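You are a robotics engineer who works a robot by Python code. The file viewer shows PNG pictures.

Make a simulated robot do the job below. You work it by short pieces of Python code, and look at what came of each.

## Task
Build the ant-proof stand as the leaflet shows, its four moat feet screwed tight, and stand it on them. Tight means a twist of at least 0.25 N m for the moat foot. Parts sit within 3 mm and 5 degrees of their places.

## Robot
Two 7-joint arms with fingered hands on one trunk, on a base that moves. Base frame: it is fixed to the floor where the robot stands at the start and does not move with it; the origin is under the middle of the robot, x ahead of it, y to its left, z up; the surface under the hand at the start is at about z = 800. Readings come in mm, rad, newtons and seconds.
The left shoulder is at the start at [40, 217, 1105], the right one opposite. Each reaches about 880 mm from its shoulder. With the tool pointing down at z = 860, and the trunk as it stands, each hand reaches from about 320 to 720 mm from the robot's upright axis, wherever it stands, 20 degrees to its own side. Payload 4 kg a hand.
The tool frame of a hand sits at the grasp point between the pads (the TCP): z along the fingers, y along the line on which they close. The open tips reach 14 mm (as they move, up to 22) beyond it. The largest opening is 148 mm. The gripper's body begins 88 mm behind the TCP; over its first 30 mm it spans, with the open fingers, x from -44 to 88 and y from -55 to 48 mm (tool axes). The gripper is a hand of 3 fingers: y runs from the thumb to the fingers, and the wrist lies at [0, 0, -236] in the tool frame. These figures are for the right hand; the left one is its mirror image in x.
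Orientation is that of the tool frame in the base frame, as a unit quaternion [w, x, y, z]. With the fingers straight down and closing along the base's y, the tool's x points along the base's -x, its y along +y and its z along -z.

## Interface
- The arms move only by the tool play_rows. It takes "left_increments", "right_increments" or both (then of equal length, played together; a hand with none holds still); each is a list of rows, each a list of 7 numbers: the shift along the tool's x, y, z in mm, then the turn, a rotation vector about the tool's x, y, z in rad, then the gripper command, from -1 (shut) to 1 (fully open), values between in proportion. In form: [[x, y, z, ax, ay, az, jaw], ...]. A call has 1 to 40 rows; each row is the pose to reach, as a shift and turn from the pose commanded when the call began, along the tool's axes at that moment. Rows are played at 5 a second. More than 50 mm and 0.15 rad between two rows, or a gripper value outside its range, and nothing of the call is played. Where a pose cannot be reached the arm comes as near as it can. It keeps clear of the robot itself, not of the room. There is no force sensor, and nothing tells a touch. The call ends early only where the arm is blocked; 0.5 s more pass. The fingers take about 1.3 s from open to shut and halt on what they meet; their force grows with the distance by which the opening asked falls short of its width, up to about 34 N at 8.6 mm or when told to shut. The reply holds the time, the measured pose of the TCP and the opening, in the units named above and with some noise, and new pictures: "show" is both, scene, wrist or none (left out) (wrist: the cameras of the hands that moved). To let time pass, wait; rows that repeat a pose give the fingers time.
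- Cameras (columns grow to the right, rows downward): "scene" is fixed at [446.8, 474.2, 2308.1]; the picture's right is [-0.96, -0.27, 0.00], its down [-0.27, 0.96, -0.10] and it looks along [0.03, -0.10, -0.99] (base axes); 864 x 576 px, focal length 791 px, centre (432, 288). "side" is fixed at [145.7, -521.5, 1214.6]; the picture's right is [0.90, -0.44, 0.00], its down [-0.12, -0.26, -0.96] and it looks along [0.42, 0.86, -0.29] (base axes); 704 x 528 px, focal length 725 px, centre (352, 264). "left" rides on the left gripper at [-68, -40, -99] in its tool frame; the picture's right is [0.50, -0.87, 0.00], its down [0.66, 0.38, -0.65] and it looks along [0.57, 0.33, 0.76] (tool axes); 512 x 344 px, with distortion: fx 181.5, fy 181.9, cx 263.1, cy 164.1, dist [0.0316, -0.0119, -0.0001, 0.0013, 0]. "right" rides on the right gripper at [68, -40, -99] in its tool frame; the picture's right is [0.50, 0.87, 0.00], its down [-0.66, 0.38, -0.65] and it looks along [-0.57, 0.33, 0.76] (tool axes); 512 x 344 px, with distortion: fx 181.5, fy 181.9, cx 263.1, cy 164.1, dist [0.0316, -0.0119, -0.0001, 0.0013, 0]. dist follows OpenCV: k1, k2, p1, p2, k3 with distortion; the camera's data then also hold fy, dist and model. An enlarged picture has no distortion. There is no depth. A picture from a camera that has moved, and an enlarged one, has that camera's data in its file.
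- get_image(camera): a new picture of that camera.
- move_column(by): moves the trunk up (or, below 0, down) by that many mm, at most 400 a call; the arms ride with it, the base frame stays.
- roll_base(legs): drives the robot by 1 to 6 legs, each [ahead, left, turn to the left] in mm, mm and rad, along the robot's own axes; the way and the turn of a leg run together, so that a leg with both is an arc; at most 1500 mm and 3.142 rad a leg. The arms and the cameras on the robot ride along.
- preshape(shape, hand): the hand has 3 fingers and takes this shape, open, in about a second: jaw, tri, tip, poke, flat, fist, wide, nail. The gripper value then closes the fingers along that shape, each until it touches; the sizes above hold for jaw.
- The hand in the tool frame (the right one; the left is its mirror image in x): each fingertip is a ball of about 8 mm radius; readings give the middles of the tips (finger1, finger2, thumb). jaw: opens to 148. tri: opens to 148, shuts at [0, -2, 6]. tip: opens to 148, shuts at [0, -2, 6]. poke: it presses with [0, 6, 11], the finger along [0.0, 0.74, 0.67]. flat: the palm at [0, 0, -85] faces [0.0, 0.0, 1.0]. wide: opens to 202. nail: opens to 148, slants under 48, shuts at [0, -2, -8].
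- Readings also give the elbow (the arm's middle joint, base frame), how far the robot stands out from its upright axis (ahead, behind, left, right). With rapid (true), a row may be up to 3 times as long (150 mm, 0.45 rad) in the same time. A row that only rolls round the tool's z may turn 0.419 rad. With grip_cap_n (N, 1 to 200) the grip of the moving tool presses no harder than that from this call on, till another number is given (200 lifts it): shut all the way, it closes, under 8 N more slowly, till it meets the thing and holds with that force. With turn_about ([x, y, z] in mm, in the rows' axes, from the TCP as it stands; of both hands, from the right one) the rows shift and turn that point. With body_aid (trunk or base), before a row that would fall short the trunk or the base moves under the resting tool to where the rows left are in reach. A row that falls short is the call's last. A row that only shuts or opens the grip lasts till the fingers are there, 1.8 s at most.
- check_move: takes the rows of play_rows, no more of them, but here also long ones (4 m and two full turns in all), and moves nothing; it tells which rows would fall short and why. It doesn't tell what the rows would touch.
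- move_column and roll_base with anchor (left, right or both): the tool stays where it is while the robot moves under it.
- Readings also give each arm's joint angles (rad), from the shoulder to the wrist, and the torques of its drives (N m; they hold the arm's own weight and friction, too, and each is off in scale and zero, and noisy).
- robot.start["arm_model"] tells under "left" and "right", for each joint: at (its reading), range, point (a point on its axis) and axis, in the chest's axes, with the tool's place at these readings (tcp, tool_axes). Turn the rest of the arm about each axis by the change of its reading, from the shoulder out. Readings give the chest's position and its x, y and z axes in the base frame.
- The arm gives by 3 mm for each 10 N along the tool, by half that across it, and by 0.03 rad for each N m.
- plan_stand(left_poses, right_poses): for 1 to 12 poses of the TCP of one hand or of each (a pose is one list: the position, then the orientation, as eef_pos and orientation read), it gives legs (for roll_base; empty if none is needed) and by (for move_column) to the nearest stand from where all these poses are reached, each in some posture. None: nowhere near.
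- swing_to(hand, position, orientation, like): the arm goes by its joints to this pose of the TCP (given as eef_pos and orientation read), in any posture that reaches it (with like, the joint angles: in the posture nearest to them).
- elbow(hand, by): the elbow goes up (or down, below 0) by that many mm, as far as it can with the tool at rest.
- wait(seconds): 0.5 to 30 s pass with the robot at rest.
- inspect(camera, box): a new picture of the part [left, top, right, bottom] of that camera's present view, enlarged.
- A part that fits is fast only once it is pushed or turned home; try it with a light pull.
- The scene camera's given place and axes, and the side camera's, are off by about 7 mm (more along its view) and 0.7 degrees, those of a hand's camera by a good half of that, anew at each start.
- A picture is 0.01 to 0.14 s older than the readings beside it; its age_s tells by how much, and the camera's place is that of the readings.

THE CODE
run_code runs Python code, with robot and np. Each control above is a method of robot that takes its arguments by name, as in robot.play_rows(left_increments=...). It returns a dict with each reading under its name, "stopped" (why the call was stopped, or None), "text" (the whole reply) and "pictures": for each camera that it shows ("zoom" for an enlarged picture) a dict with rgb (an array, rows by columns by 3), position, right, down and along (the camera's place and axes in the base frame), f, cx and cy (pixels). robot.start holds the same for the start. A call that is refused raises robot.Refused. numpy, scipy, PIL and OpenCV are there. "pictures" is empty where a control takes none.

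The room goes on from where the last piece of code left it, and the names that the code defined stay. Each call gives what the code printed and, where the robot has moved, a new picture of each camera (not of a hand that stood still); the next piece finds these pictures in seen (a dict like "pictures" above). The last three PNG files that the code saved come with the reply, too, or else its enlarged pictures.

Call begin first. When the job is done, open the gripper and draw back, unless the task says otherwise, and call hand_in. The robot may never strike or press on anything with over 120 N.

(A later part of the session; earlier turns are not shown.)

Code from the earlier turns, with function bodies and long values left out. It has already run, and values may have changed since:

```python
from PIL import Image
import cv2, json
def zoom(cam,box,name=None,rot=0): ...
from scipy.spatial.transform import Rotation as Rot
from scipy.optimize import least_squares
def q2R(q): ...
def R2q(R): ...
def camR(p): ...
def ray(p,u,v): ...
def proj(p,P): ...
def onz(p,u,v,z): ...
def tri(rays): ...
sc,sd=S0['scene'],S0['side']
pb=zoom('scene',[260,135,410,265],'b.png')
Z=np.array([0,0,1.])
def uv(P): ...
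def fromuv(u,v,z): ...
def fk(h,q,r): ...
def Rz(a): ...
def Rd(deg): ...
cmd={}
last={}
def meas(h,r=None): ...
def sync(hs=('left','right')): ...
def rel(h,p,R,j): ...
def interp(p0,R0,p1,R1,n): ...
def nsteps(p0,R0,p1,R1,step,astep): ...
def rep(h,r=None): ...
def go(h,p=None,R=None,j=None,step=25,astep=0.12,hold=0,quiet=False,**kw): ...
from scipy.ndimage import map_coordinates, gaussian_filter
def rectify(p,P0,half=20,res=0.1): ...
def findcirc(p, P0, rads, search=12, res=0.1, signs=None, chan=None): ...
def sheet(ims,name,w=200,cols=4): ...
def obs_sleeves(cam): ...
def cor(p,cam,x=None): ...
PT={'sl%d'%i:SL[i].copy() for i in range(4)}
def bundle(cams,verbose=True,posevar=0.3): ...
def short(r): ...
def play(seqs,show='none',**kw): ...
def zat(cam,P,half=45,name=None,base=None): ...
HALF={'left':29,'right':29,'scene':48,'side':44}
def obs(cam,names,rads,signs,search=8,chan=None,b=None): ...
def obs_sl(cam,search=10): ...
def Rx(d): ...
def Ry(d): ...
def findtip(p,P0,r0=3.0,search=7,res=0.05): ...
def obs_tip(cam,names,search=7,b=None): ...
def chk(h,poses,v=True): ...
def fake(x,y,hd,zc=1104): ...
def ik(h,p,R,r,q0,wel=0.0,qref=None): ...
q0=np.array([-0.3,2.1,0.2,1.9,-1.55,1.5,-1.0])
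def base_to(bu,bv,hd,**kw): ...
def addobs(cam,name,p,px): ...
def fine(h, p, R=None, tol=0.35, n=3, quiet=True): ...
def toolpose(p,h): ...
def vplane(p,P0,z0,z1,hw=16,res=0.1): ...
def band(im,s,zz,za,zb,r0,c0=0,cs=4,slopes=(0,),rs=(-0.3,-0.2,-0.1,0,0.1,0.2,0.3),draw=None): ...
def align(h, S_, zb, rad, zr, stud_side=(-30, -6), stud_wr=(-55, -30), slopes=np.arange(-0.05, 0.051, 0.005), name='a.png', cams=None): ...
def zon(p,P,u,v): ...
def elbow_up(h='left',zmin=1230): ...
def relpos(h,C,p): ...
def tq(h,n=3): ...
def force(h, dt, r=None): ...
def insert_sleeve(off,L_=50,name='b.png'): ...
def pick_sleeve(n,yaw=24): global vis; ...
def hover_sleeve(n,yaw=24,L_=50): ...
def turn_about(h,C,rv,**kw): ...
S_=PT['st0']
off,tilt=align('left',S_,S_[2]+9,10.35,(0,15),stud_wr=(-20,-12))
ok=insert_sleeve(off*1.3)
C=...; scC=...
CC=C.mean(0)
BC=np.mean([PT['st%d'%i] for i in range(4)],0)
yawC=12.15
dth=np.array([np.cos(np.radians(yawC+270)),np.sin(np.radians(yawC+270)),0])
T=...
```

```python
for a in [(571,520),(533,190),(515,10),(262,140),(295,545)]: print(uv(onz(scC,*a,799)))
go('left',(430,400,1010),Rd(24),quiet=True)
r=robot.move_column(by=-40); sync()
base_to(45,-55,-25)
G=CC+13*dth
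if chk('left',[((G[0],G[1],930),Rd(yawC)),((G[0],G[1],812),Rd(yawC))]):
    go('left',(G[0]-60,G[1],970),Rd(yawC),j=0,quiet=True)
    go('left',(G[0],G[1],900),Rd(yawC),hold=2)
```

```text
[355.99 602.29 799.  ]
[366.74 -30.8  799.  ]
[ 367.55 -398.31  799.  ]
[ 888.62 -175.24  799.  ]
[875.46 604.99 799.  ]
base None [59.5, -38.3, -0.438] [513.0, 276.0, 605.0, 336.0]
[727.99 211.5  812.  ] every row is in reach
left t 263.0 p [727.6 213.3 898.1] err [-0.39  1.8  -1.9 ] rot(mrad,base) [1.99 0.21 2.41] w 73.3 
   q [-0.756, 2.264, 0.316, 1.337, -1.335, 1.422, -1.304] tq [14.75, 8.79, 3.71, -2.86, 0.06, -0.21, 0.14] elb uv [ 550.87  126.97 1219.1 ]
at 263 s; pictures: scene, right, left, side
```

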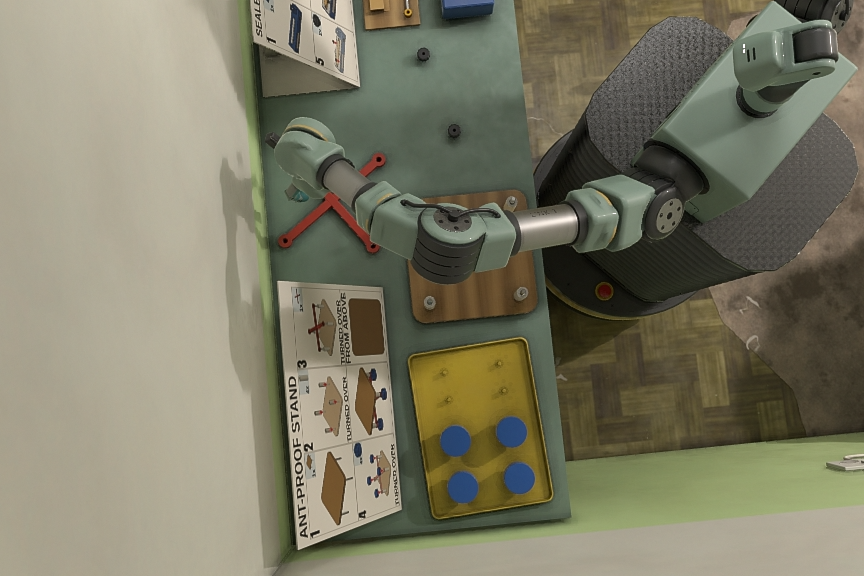

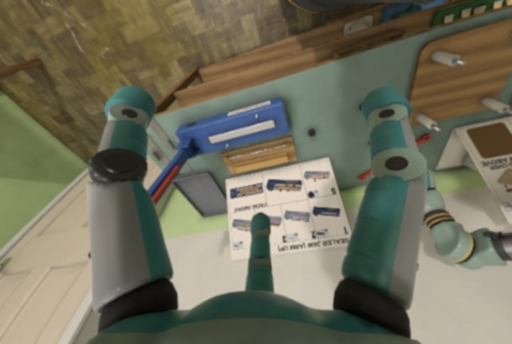

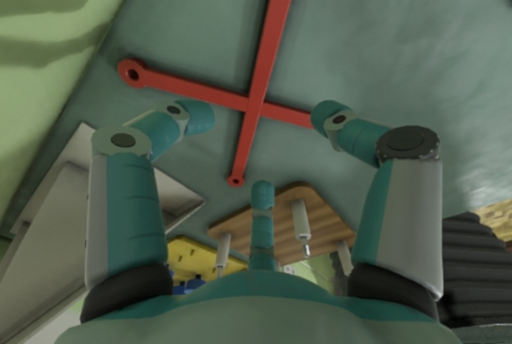

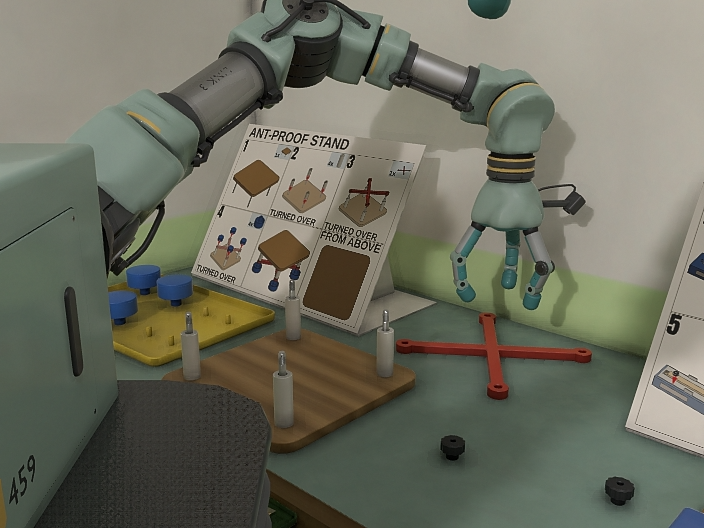

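```python
go('left',(G[0],G[1],845),hold=2,step=15)
vis=[]
red=lambda a:np.maximum(a[...,0],1)
o=obs('left',['cC','cD'],[4.6,12.2],[1,-1],5,red); sheet(vis,'b.png')
p=cor(zat('left',CC,half=45),'left'); im=rectify(p,CC,40,0.15).copy()
n=im.shape[0]//2
def mk(im,d,res=0.15,col=(255,255,0),r=3): cv2.circle(im,(int(round(im.shape[1]//2+d[0]/res)),int(round(im.shape[0]//2-d[1]/res))),r,col,1)
mk(im,(0,0))
for a in range(4):
    an=np.radians(yawC+90*a); mk(im,10.6*np.array([np.cos(an),np.sin(an)]))
mk(im,meas('left')[0]-CC,col=(0,255,255)); Image.fromarray(im).save('a.png')
```

```text
left t 264.3 p [729.1 211.5 845.6] err [1.11 0.   0.6 ] rot(mrad,base) [1.99 0.21 2.41] w 73.3 
   q [-0.869, 2.241, 0.339, 1.356, -1.326, 1.29, -1.234] tq [15.07, 7.57, 3.79, -2.93, 0.03, -0.18, 0.17] elb uv [ 564.74  120.67 1197.1 ]
79 left cC [790.82 326.27 810.98] [0.37 1.05 0.  ] [ 4.93 13.24] 0.052
80 left cD [623.86 291.46 811.29] [-0.48  2.23  0.  ] [ 4.67 13.17] 0.149
at 264 s; pictures: scene, left, side, b.png, a.png
```

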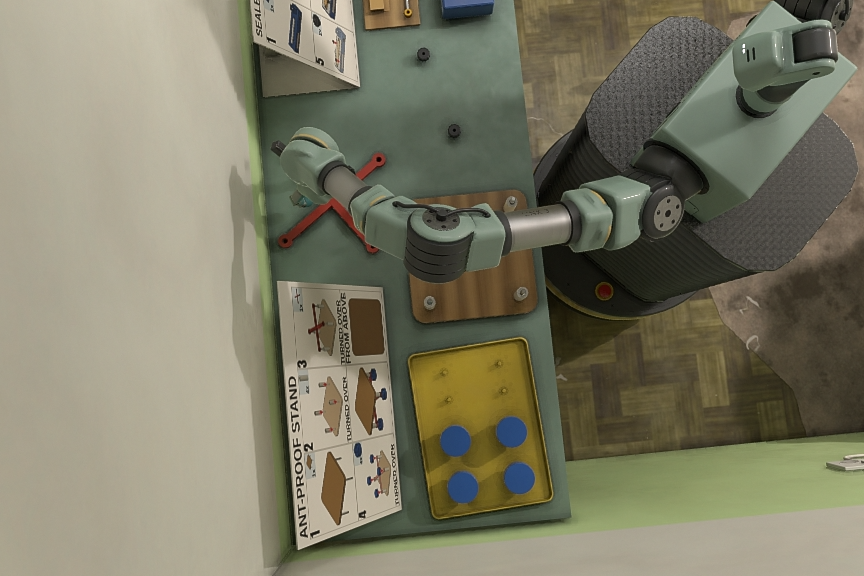

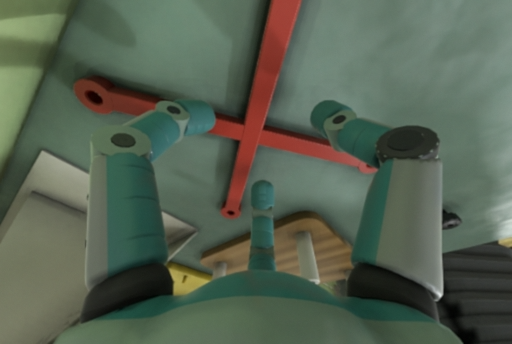

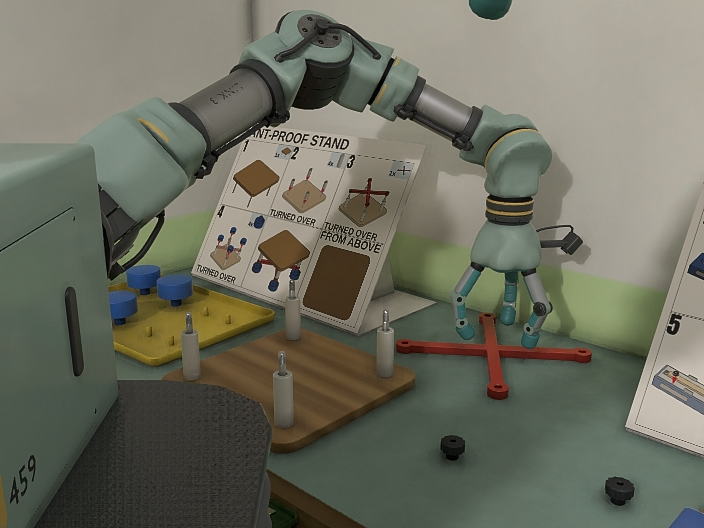

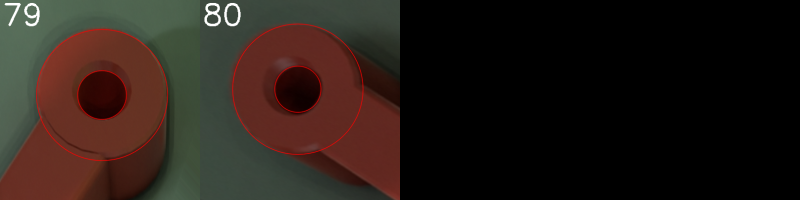

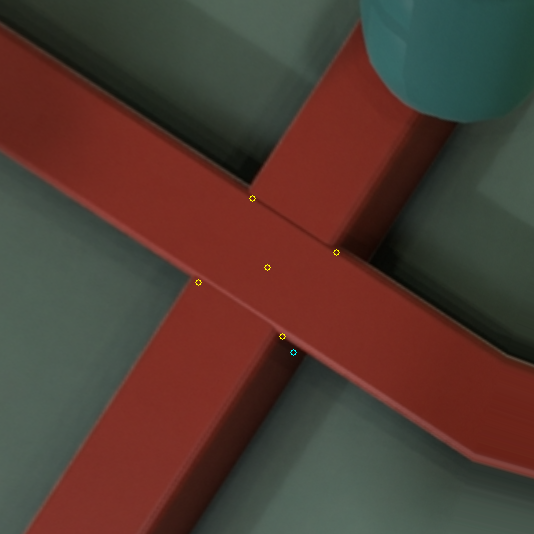

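```python
x,y,_=cmd['left'][0]+[-1.3,0.9,0]
go('left',(x,y,830),j=-0.1,step=8,hold=2,quiet=True)
t0=tq('left',2)
for zz in [822,818,816,814.5,813]:
    r=go('left',(x,y,zz),step=3,quiet=True); t1=tq('left',2); F=force('left',t1-t0)
    print(zz,np.array(last['r']['left_eef_pos'])-cmd['left'][0],F,last['r']['left_fingertips'])
    if F[2]>4: break
p=zat('side',CC,half=44,name='a.png')
p=zoom('left',[180,90,340,200],'b.png')
```

```text
822 [ 0.61  1.8  -0.9 ] [ 0.07 -0.03 -0.17] [[-35.2, 21.5, 5.6], [35.9, 20.5, 5.3], [0.4, -40.7, 5.7]]
818 [ 1.11  1.9  -0.6 ] [-0.13  0.12  0.5 ] [[-35.2, 21.5, 5.6], [35.9, 20.5, 5.3], [0.4, -40.7, 5.7]]
816 [ 1.31  2.4  -1.1 ] [-0.57 -0.15  2.36] [[-35.2, 21.5, 5.6], [35.9, 20.5, 5.3], [0.4, -40.7, 5.7]]
814.5 [0.81 2.3  0.2 ] [-0.59  0.75  4.9 ] [[-35.8, 20.5, 5.0], [35.9, 20.5, 5.3], [0.3, -41.2, 4.6]]
at 273 s; pictures: scene, left, side, a.png, b.png
```

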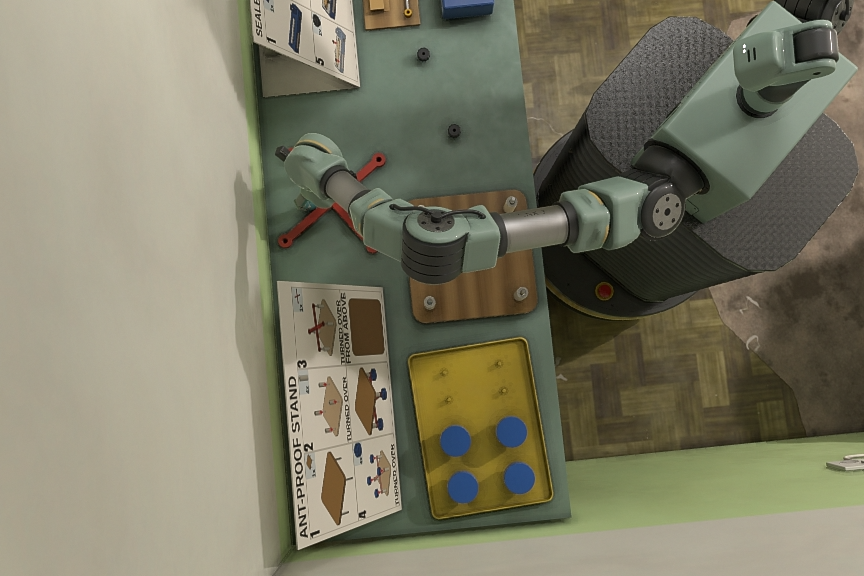

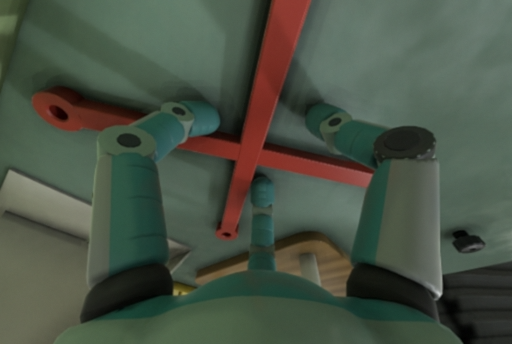

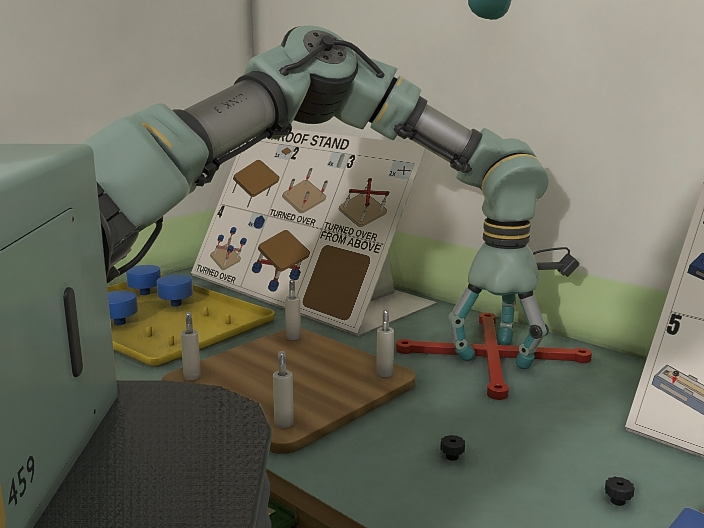

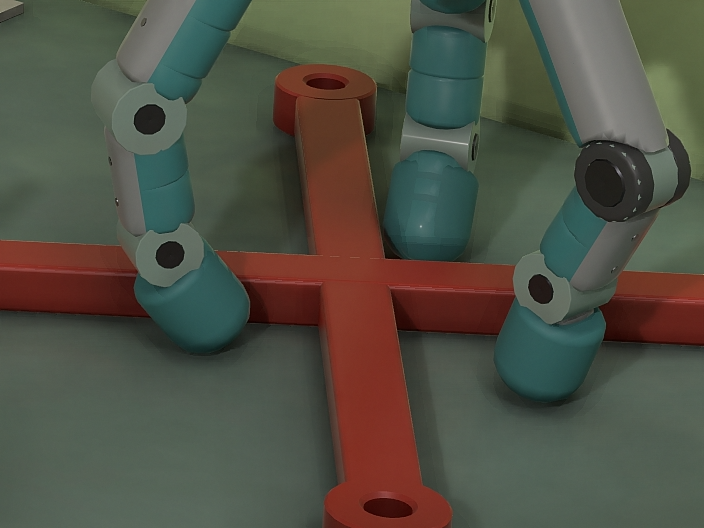

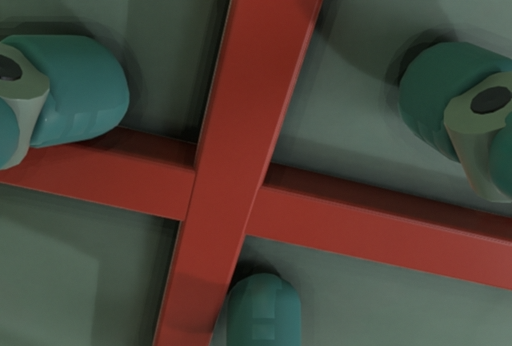

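```python
go('left',(x-0.3,y-1,816.5),step=3,quiet=True)
for j in [-0.3,-0.45,-0.6,-1]:
    r=go('left',j=j,hold=1,quiet=True,grip_cap_n=22); print(j,r['left_gripper_width'],r['left_fingertips'],force('left',np.array(r['left_joint torques'])-t0))
p=zat('side',CC,half=44,name='a.png')
p=zoom('left',[180,90,340,200],'b.png')
```

```text
-0.3 52.8 [[-30.9, 18.0, 5.9], [31.0, 17.8, 6.3], [-0.2, -34.2, 6.4]] [-0.1   0.17  1.1 ]
-0.45 40.0 [[-25.0, 13.7, 7.1], [25.3, 14.3, 5.9], [-1.0, -27.7, 5.6]] [-0.4   0.01  1.29]
-0.6 28.8 [[-21.2, 9.8, 5.6], [20.6, 9.9, 6.3], [0.3, -21.3, 4.9]] [ 0.69 -0.4  -0.2 ]
-1 17.8 [[-19.0, 11.4, 5.2], [18.9, 10.9, 4.7], [0.4, -7.7, 4.1]] [ 0.14  0.07 -1.39]
at 280 s; pictures: scene, left, side, a.png, b.png
```

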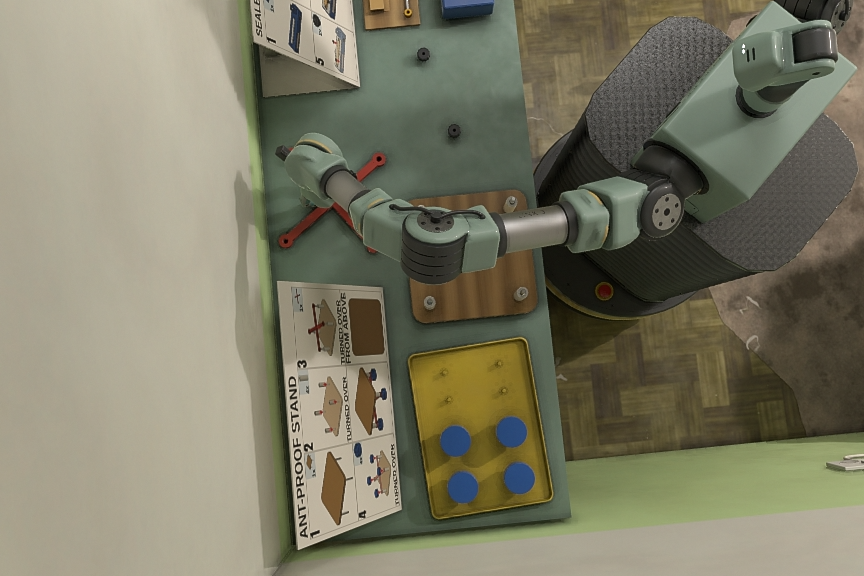

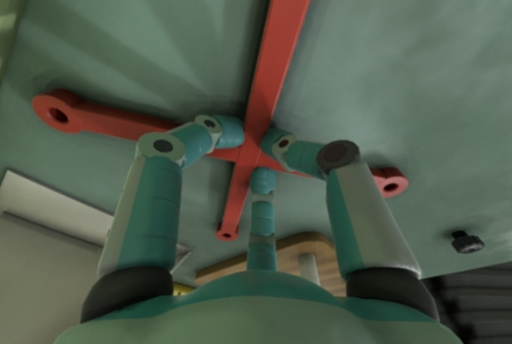

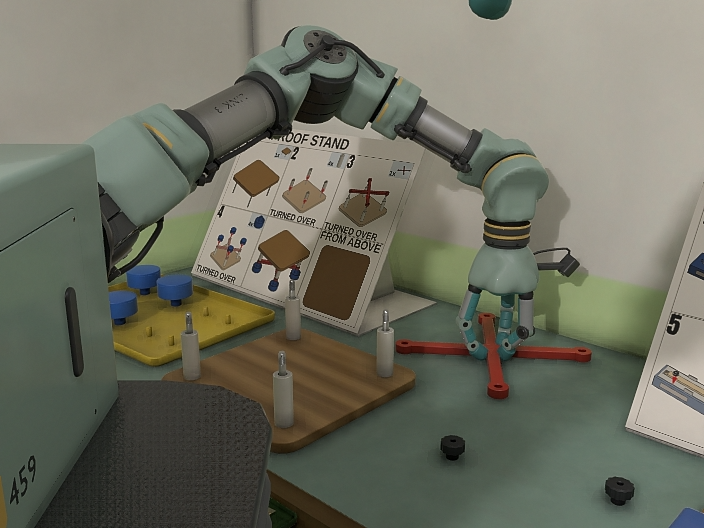

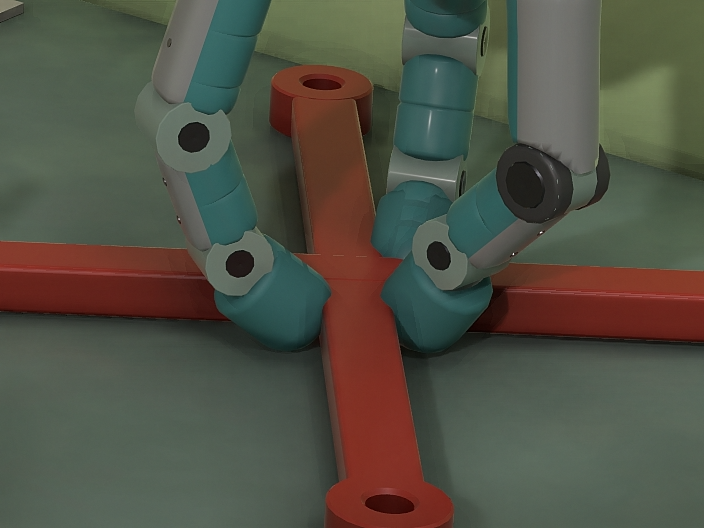

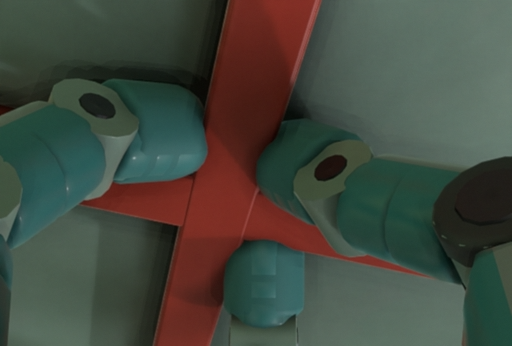

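```python
for i in range(3):
    r=go('left',cmd['left'][0]+[0,0,3],step=1.5,hold=1,quiet=True); print(r['left_gripper_width'],r['left_fingertips'],force('left',np.array(r['left_joint torques'])-t0))
p=zat('side',CC,half=44,name='a.png')
p=zoom('side',[380,290,610,410],'b.png')
```

```text
17.8 [[-19.0, 11.4, 5.2], [18.9, 10.9, 4.7], [0.4, -7.7, 4.1]] [ 0.21  0.09 -1.08]
17.8 [[-19.0, 11.4, 5.2], [18.9, 10.9, 4.7], [0.4, -7.7, 4.1]] [ 0.4  -0.09 -2.05]
17.8 [[-19.0, 11.4, 5.2], [18.9, 10.9, 4.7], [0.4, -7.7, 4.1]] [ 0.55 -0.12 -1.66]
at 282 s; pictures: scene, left, side, a.png, b.png
```

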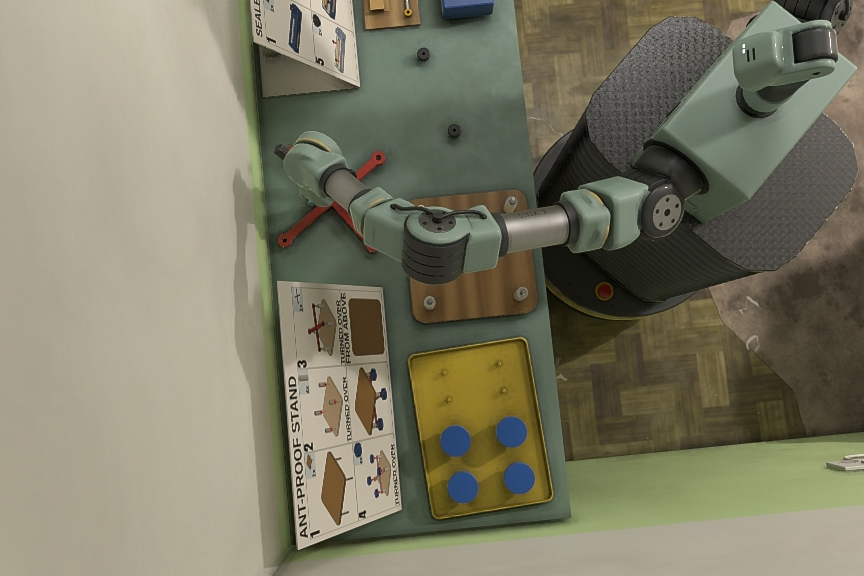

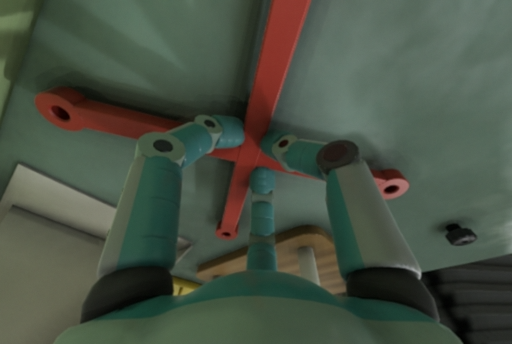

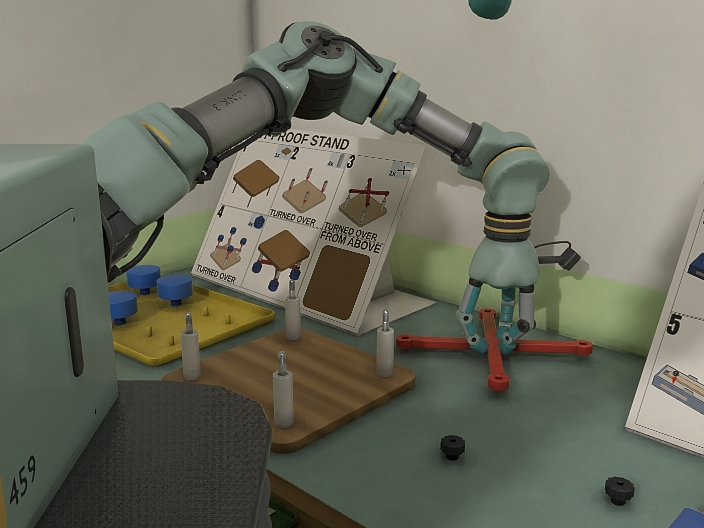

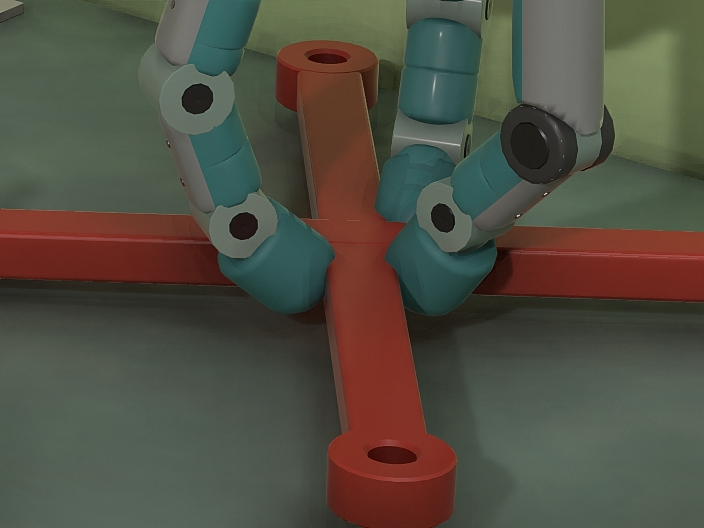

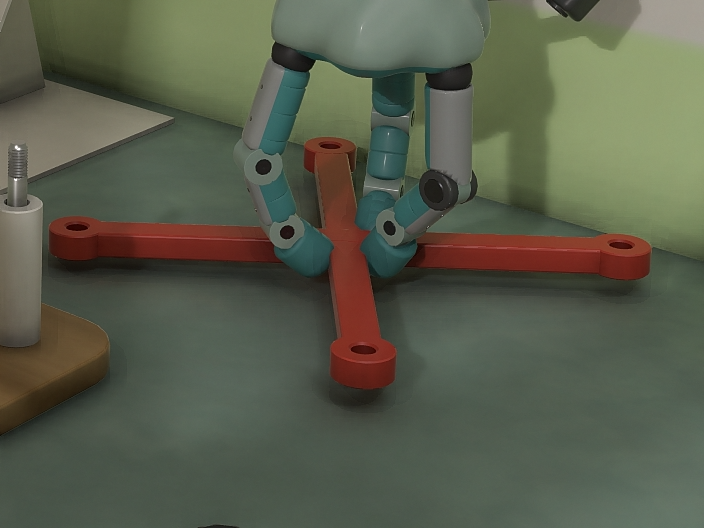

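```python
def wrist_hole():
    p=zoom('left',[15,78,101,136]); a=p['rgb'].astype(float); m=(a[...,0]>1.6*a[...,1]); yy,xx=np.nonzero(m); return xx.mean(),yy.mean()
print(wrist_hole()); robot.wait(seconds=4); print(wrist_hole())
go('left',cmd['left'][0]*[1,1,0]+[0,0,945],step=12,hold=1,quiet=True); print(wrist_hole())
go('left',(600,230,945),Rd(yawC),step=12,hold=1); print(wrist_hole())
```

```text
(np.float64(327.3308067210648), np.float64(189.67220312305844))
(np.float64(325.8537100534906), np.float64(188.362570292141))
(np.float64(324.8105067474525), np.float64(198.7166069953181))
left t 291.7 p [601.9 230.4 944.4] err [ 1.9  0.4 -0.6] rot(mrad,base) [ 2.2  -1.78  2.41] w 17.5 
   q [-0.19, 2.121, 0.054, 1.878, -1.532, 1.511, -1.051] tq [9.4, 12.91, 4.58, -2.56, 0.09, 0.01, 0.1] elb uv [ 493.19  234.78 1250.  ]
(np.float64(323.0074398955993), np.float64(196.40020718696604))
at 292 s; pictures: scene, left, side, 484_zoom.png, 486_zoom.png, 488_zoom.png
```

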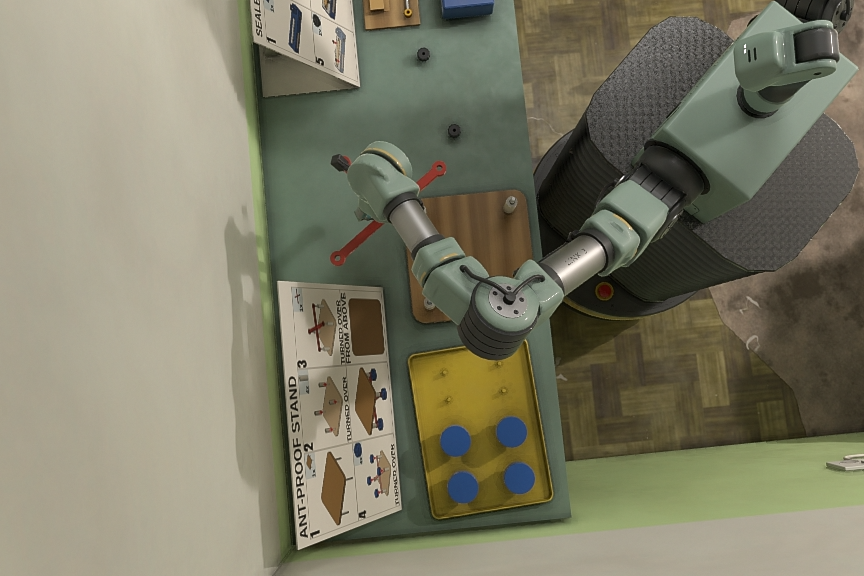

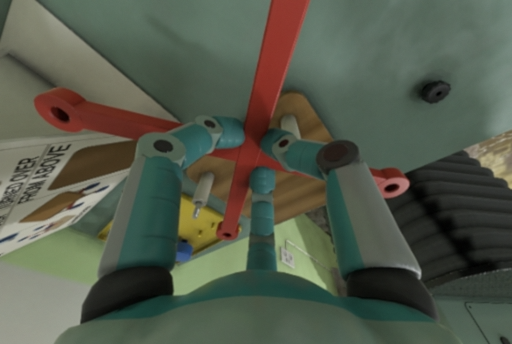

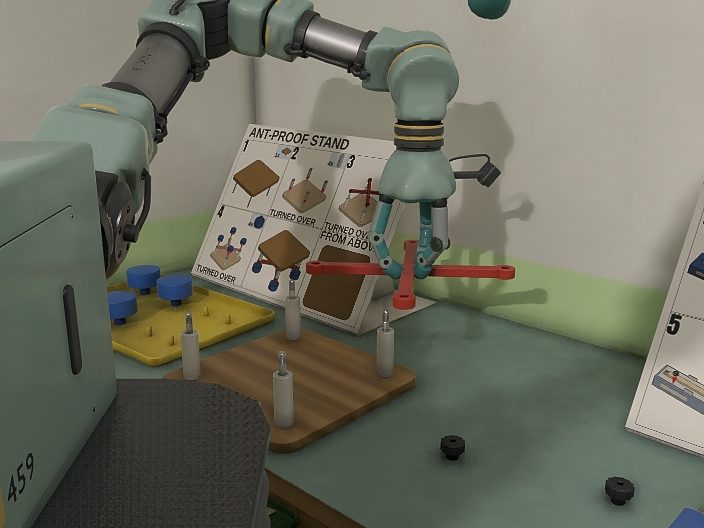

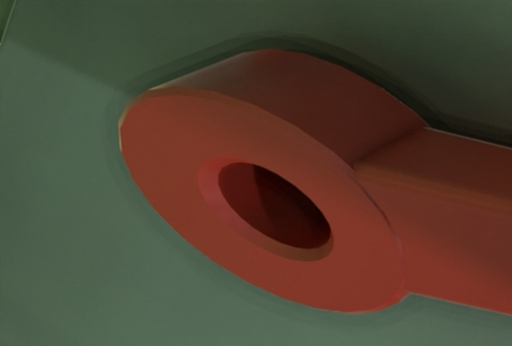

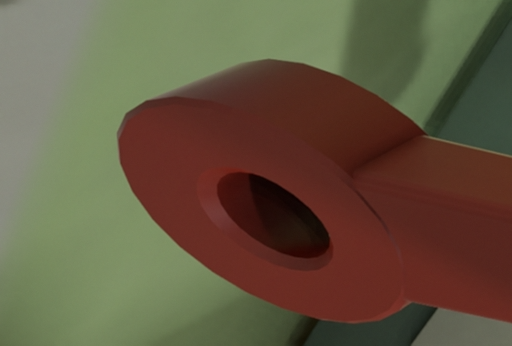

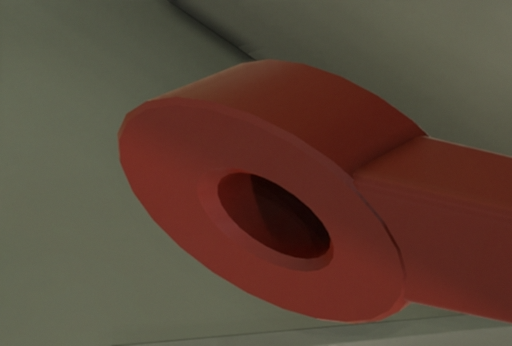

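```python
go('left',(540,235,945),Rd(yawC+9),step=12,hold=1,quiet=True)
base_to(0,-45,-14,anchor='left'); rep('left'); print(wrist_hole())
yawB=yawC+9.0; dB=np.array([np.cos(np.radians(yawB+270)),np.sin(np.radians(yawB+270)),0])
H=BC+12*dB
go('left',(H[0],H[1],945),Rd(yawB),step=12,quiet=True)
go('left',(H[0],H[1],899+17.5+10),step=6,hold=2)
zoom('side',[150,250,430,440],'a.png'); zoom('scene',[390,170,560,340],'b.png');
```

```text
base None [14.2, -42.2, -0.248] [548.0, 276.0, 567.0, 336.0]
left t 297.4 p [540.5 236.6 943.2] err [0. 0. 0.] rot(mrad,base) [0. 0. 0.] w 17.5 
   q [-0.503, 2.286, 0.339, 1.808, -1.412, 1.417, -0.925] tq [13.22, 8.66, 4.67, -2.84, 0.06, -0.07, 0.11] elb uv [ 428.    249.94 1268.9 ]
(np.float64(320.60183646006493), np.float64(194.63878994168712))
left t 301.3 p [443.8 247.7 925.9] err [ 0.13  0.16 -0.6 ] rot(mrad,base) [ 6.27 -0.86 -1.02] w 17.0 
   q [-0.218, 2.15, 0.161, 2.189, -1.545, 1.4, -0.705] tq [9.15, 10.64, 4.04, -2.17, -0.02, -0.13, 0.07] elb uv [ 385.39  317.51 1257.7 ]
at 301 s; pictures: scene, right, left, side, a.png, b.png
```

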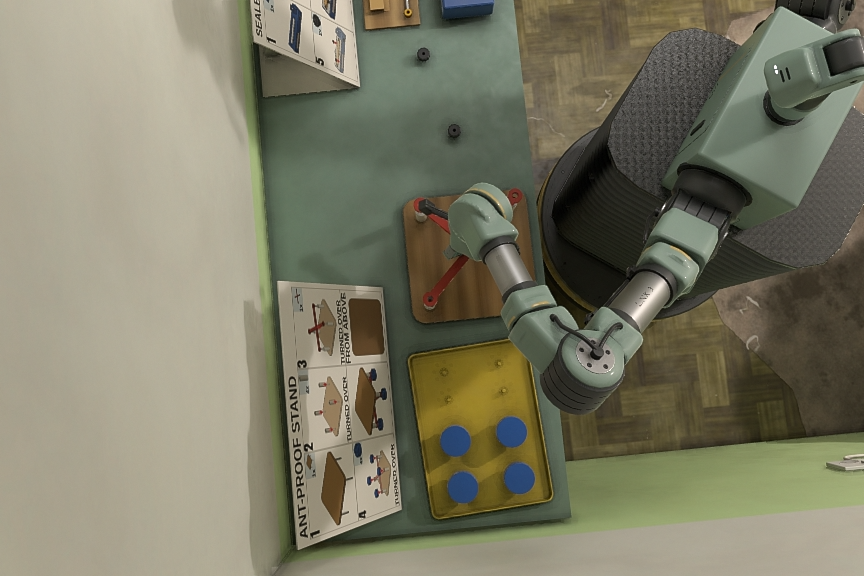

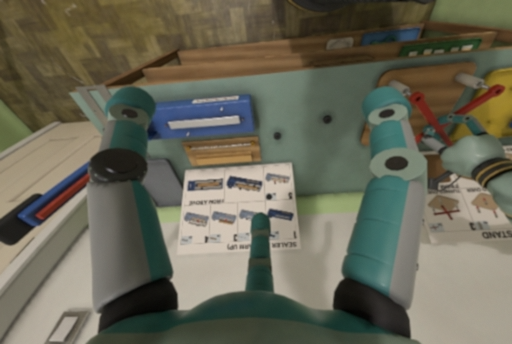

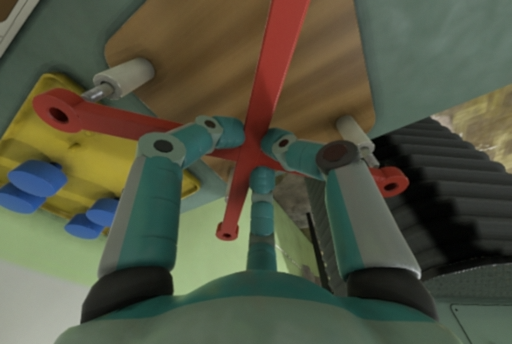

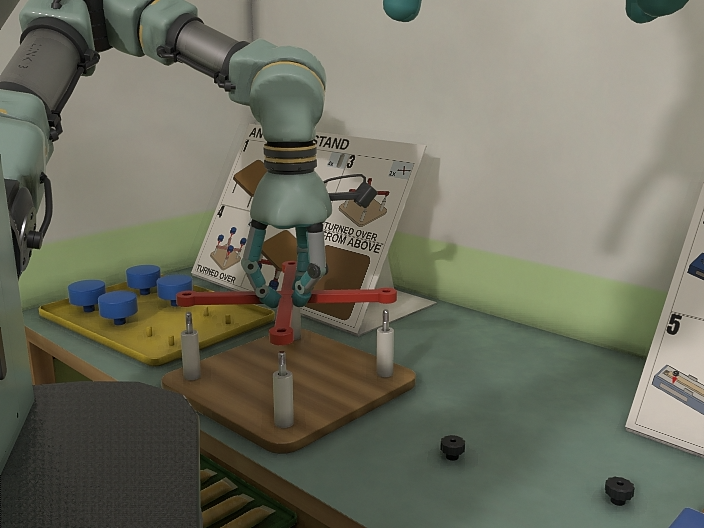

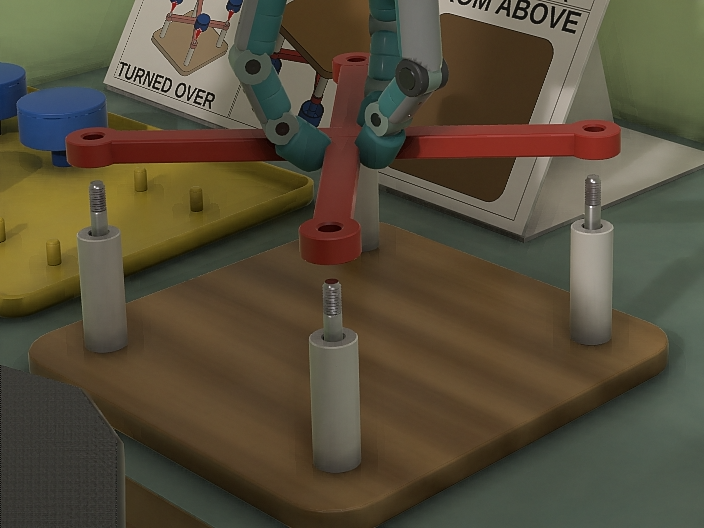

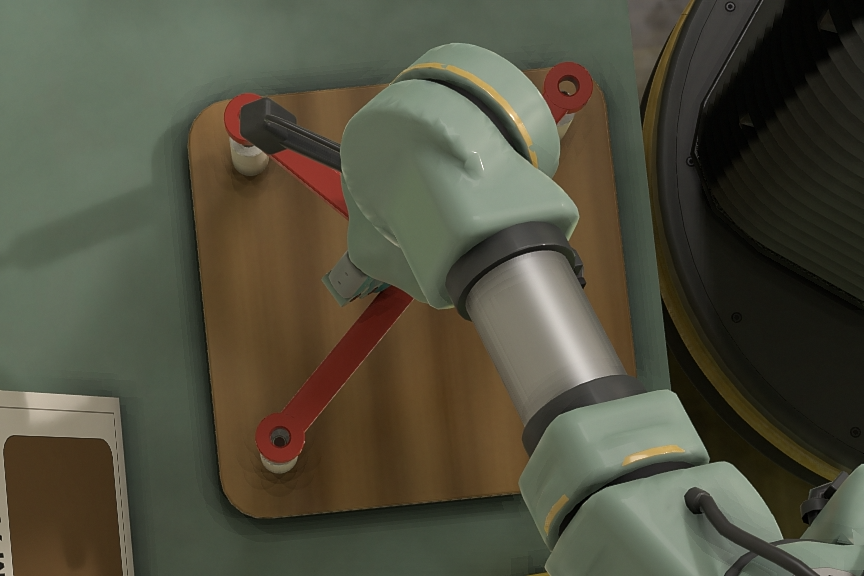

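```python
STUD=np.array([PT['st%d'%i] for i in range(4)])
ang0=np.mean([np.arctan2(*(STUD[i]-BC)[[1,0]])-np.radians(156.2+[0,-90,-180,-270][i]) for i in range(3)])+np.radians(156.2)
def ring_frames(x):
    R=Rot.from_rotvec(np.array(x[3:6])/1000).as_matrix()
    return [(np.array(x[:3])+R@(120.2*np.array([np.cos(ang0-i*np.pi/2),np.sin(ang0-i*np.pi/2),0])),R,ang0-i*np.pi/2) for i in range(4)]
def ring_pts(x,i,cp):
    Q,R,an=ring_frames(x)[i]; c=R.T@(cp-Q); az=np.arctan2(c[1],c[0]); el=np.arctan2(c[2],np.hypot(c[0],c[1]))
    return Q,R,an,az,el
def ring_model(x,i,az,el):
    Q,R,an=ring_frames(x)[i]; ro,rh=x[6],x[7]; P=[];T=[];K=[]
    for a in np.radians(np.arange(0,360,8)):
        u=np.array([np.cos(a),np.sin(a),0]); t=np.array([-np.sin(a),np.cos(a),0]); near=np.cos(a-az)
        if near<0.1 or el>1.0: P.append(u*rh-Z*1.0);T.append(t);K.append(0)
        if np.cos(a-an)>-0.55:
            if near<-0.15: P.append(u*(ro-0.25)-Z*0.25);T.append(t);K.append(1)
            elif near>0.15: P.append(u*(ro-0.25)-Z*11.75);T.append(t);K.append(1)
    if el<1.0:
        for sg in (-1,1):
            a=az+sg*np.pi/2
            if np.cos(a-an)>-0.55:
                for z_ in range(2,11,1): P.append(ro*np.array([np.cos(a),np.sin(a),0])-Z*z_);T.append(Z);K.append(1)
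    return Q+np.array(P)@R.T,np.array(T)@R.T,np.array(K)
def fit_cross(x0,views,name='a.png',wins=(4,2,1,0.7)):
    data=[]
    for cam,i in views:
        Q=ring_frames(x0)[i][0]; p=cor(zat(cam,Q-5*Z,half=HALF[cam]),cam)
        a=p['rgb'].astype(float); red=gaussian_filter(np.clip(((a[...,0]-a[...,1])/(a[...,0]+a[...,1]+10)-0.2)/0.2,0,1),0.8); lum=gaussian_filter(np.log(a.sum(2)+20),0.8)
        data.append((cam,i,p,red,lum))
    x=np.array(x0,float)
    for w in wins:
        M=[]
        for cam,i,p,red,lum in data:
            Q,R,an,az,el=ring_pts(x,i,p['position']); P,T_,K=ring_model(x,i,az,el)
            q=proj(p,P); t=proj(p,P+0.1*T_)-q; t/=np.linalg.norm(t,axis=1)[:,None]; n=np.stack([-t[:,1],t[:,0]],1)
            cq=proj(p,Q-Z*np.where(K==1,6,1)[:,None]); n*=np.sign(((q-cq)*n).sum(1))[:,None]
            s=p['f']/((Q-p['position'])@p['along']); d=np.arange(-w*s,w*s,0.25)
            co=[q[:,1,None]+n[:,1,None]*d,q[:,0,None]+n[:,0,None]*d]
            g=np.where((K==1)[:,None],-np.gradient(map_coordinates(red,co,order=1),axis=1),np.abs(np.gradient(map_coordinates(lum,co,order=1),axis=1)))
            k=g.argmax(1); ok=(g.max(1)>np.where(K==1,0.02,0.008))&(k>0)&(k<len(d)-1)
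            if w>2.5: ok&=K==1
            M.append((i,p,az,el,ok,q+n*d[k][:,None],n,s,cam))
        def f(y):
            r=[((proj(p,ring_model(y,i,az,el)[0])-e)*n).sum(1)[ok]/s*(0.3 if cam in('left','right') else 1) for i,p,az,el,ok,e,n,s,cam in M]
            return np.concatenate(r+[[(y[6]-12.5)*3,(y[7]-4.6)*3]])
        o=least_squares(f,x,loss='cauchy',f_scale=0.15*w,x_scale=[1,1,1,8,8,8,1,1]); x=o.x
    ims=[]
    for (i,p,az,el,ok,e,n,s,cam) in M:
        im=cv2.resize(p['rgb'],None,fx=2,fy=2); q=proj(p,ring_model(x,i,az,el)[0])
        for a,k in zip(q,ok): cv2.circle(im,(int(round(2*a[0]+0.5)),int(round(2*a[1]+0.5))),1,(255,255,0) if k else (0,0,255),-1)
        c=2*proj(p,ring_frames(x)[i][0]-8*Z); hw=int(2*s*20)
        ims.append(cv2.getRectSubPix(im,(2*hw,2*hw),(float(c[0]),float(c[1]))))
    sheet(ims,name,w=260,cols=3)
    print('x',x,'med',np.median(np.abs(o.fun)))
    for i in range(4): print(' ring',i,'minus stud',ring_frames(x)[i][0]-12*Z-STUD[i])
    return x
xc=fit_cross([*(BC+[-0.5,0,22]),0,0,10,12.5,4.6],[('side',0),('side',1),('side',2),('side',3),('scene',1),('scene',3),('left',1),('left',3),('left',0)])
```

```text
x [438.85 257.4  924.09  -1.89  -3.33   0.47  12.73   4.93] med 0.08488228840220566
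 ring 0 minus stud [-0.32 -1.38 12.35]
 ring 1 minus stud [-0.68 -1.43 12.74]
 ring 2 minus stud [-0.37 -1.32 13.82]
 ring 3 minus stud [-0.61 -1.19 13.61]
at 301 s; pictures: a.png
```

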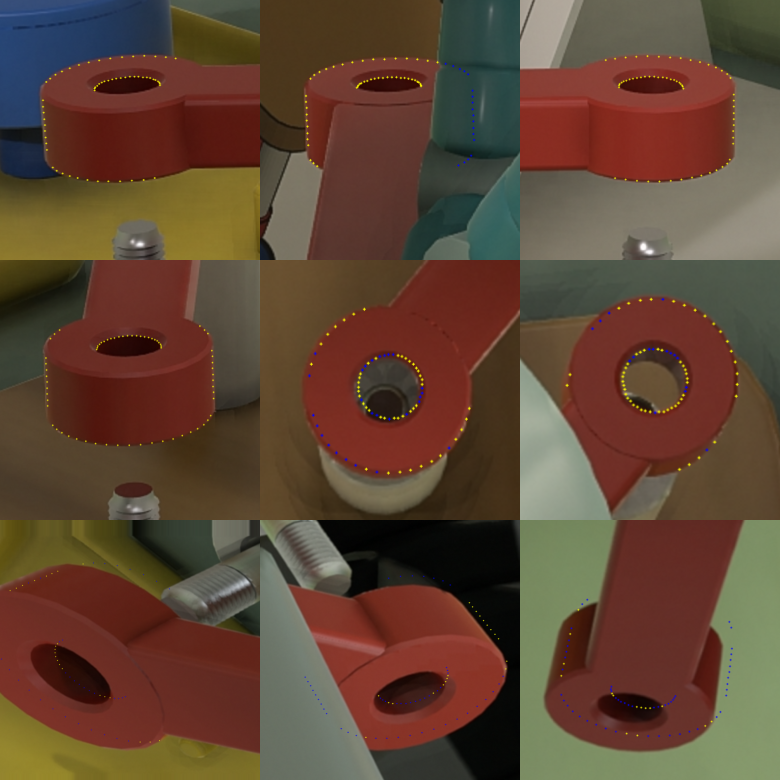

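```python
go('left',cmd['left'][0]+[0.5,1.3,-9.5],step=4,hold=2)
VW=[('side',0),('side',1),('side',2),('side',3),('scene',1),('scene',3)]
xc=fit_cross(xc+[0.5,1.3,-9.5,0,0,0,0,0],VW)
for i in [0,2,3]:
    p=cor(zat('side',STUD[i],half=44),'side'); im,s,zz,e=vplane(p,STUD[i],STUD[i][2]-30,STUD[i][2]+20); print(i,band(im,s,zz,STUD[i][2]-20,STUD[i][2]-5,4.0))
```

```text
left t 302.3 p [444.1 248.7 917.4] err [-0.07 -0.14  0.4 ] rot(mrad,base) [ 4.3  -1.23 -1.02] w 17.0 
   q [-0.234, 2.14, 0.152, 2.196, -1.564, 1.379, -0.689] tq [8.62, 10.36, 3.91, -1.97, 0.01, -0.15, 0.16] elb uv [ 389.42  317.73 1253.1 ]
x [439.39 259.3  914.5   -1.98  -4.59   0.22  12.7    4.94] med 0.07062888460766142
 ring 0 minus stud [0.23 0.55 2.62]
 ring 1 minus stud [-0.11  0.45  3.2 ]
 ring 2 minus stud [0.17 0.55 4.37]
 ring 3 minus stud [-0.09  0.72  3.97]
0 (np.float64(-1.4210854715202004e-14), 0, 3.9, np.float64(886.7823646049944))
2 (np.float64(0.19999999999998508), 0, 3.9, np.float64(886.234560844025))
3 (np.float64(-0.2000000000000135), 0, 4.0, np.float64(886.0257108315463))
at 302 s; pictures: scene, left, side, a.png
```

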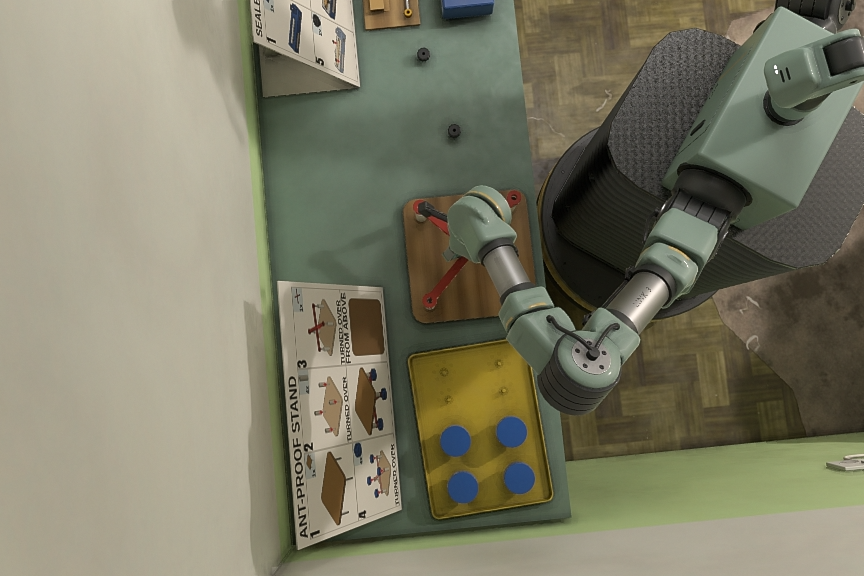

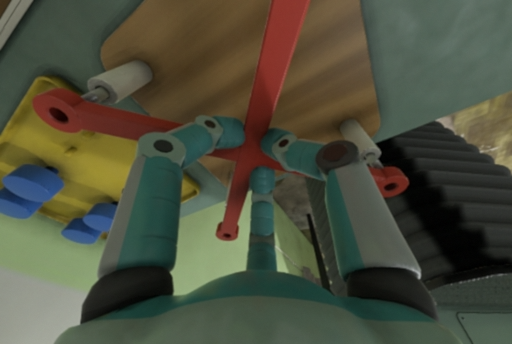

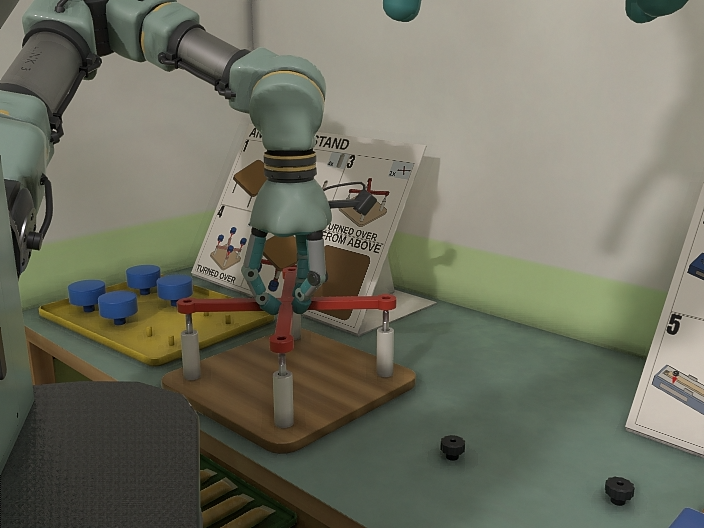

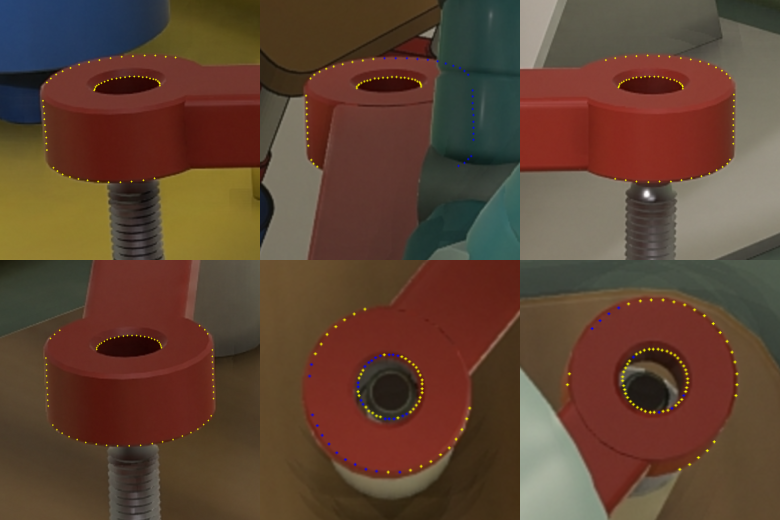

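```python
t0=tq('left',2); x,y,z=cmd['left'][0]+[0,-0.4,0]
for dz,st in [(3,1.5),(7,1.5),(12,2),(18,3),(25,3),(28.5,2)]:
    r=go('left',(x,y,z-dz),step=st,hold=1,quiet=True); F=force('left',np.array(r['left_joint torques'])-t0)
    print(dz,np.array(r['left_eef_pos'])-cmd['left'][0],r['left_gripper_width'],F,np.array(r['left_joint torques'])[4:]-t0[4:])
    if F[2]>5: break
zoom('side',[150,250,430,440],'a.png');
```

```text
3 [-0.97 -0.14  0.6 ] 17.0 [-0.83  0.25  1.14] [-0.1  -0.16 -0.  ]
7 [-0.77  0.16  0.6 ] 17.0 [-0.7  -0.05  2.14] [-0.12 -0.12  0.09]
12 [-0.07 -0.04  1.  ] 17.0 [-0.38 -0.47  0.3 ] [-0.17 -0.01  0.01]
18 [-0.17 -0.74  1.5 ] 17.0 [-0.54  0.17  1.33] [-0.1  -0.1   0.01]
25 [ 0.63 -0.64  1.  ] 17.0 [-0.65  0.12  2.19] [-0.12 -0.12  0.09]
28.5 [ 0.03 -0.84  0.9 ] 17.0 [-0.84  0.07  1.55] [-0.17 -0.15  0.07]
at 309 s; pictures: scene, left, side, a.png
```

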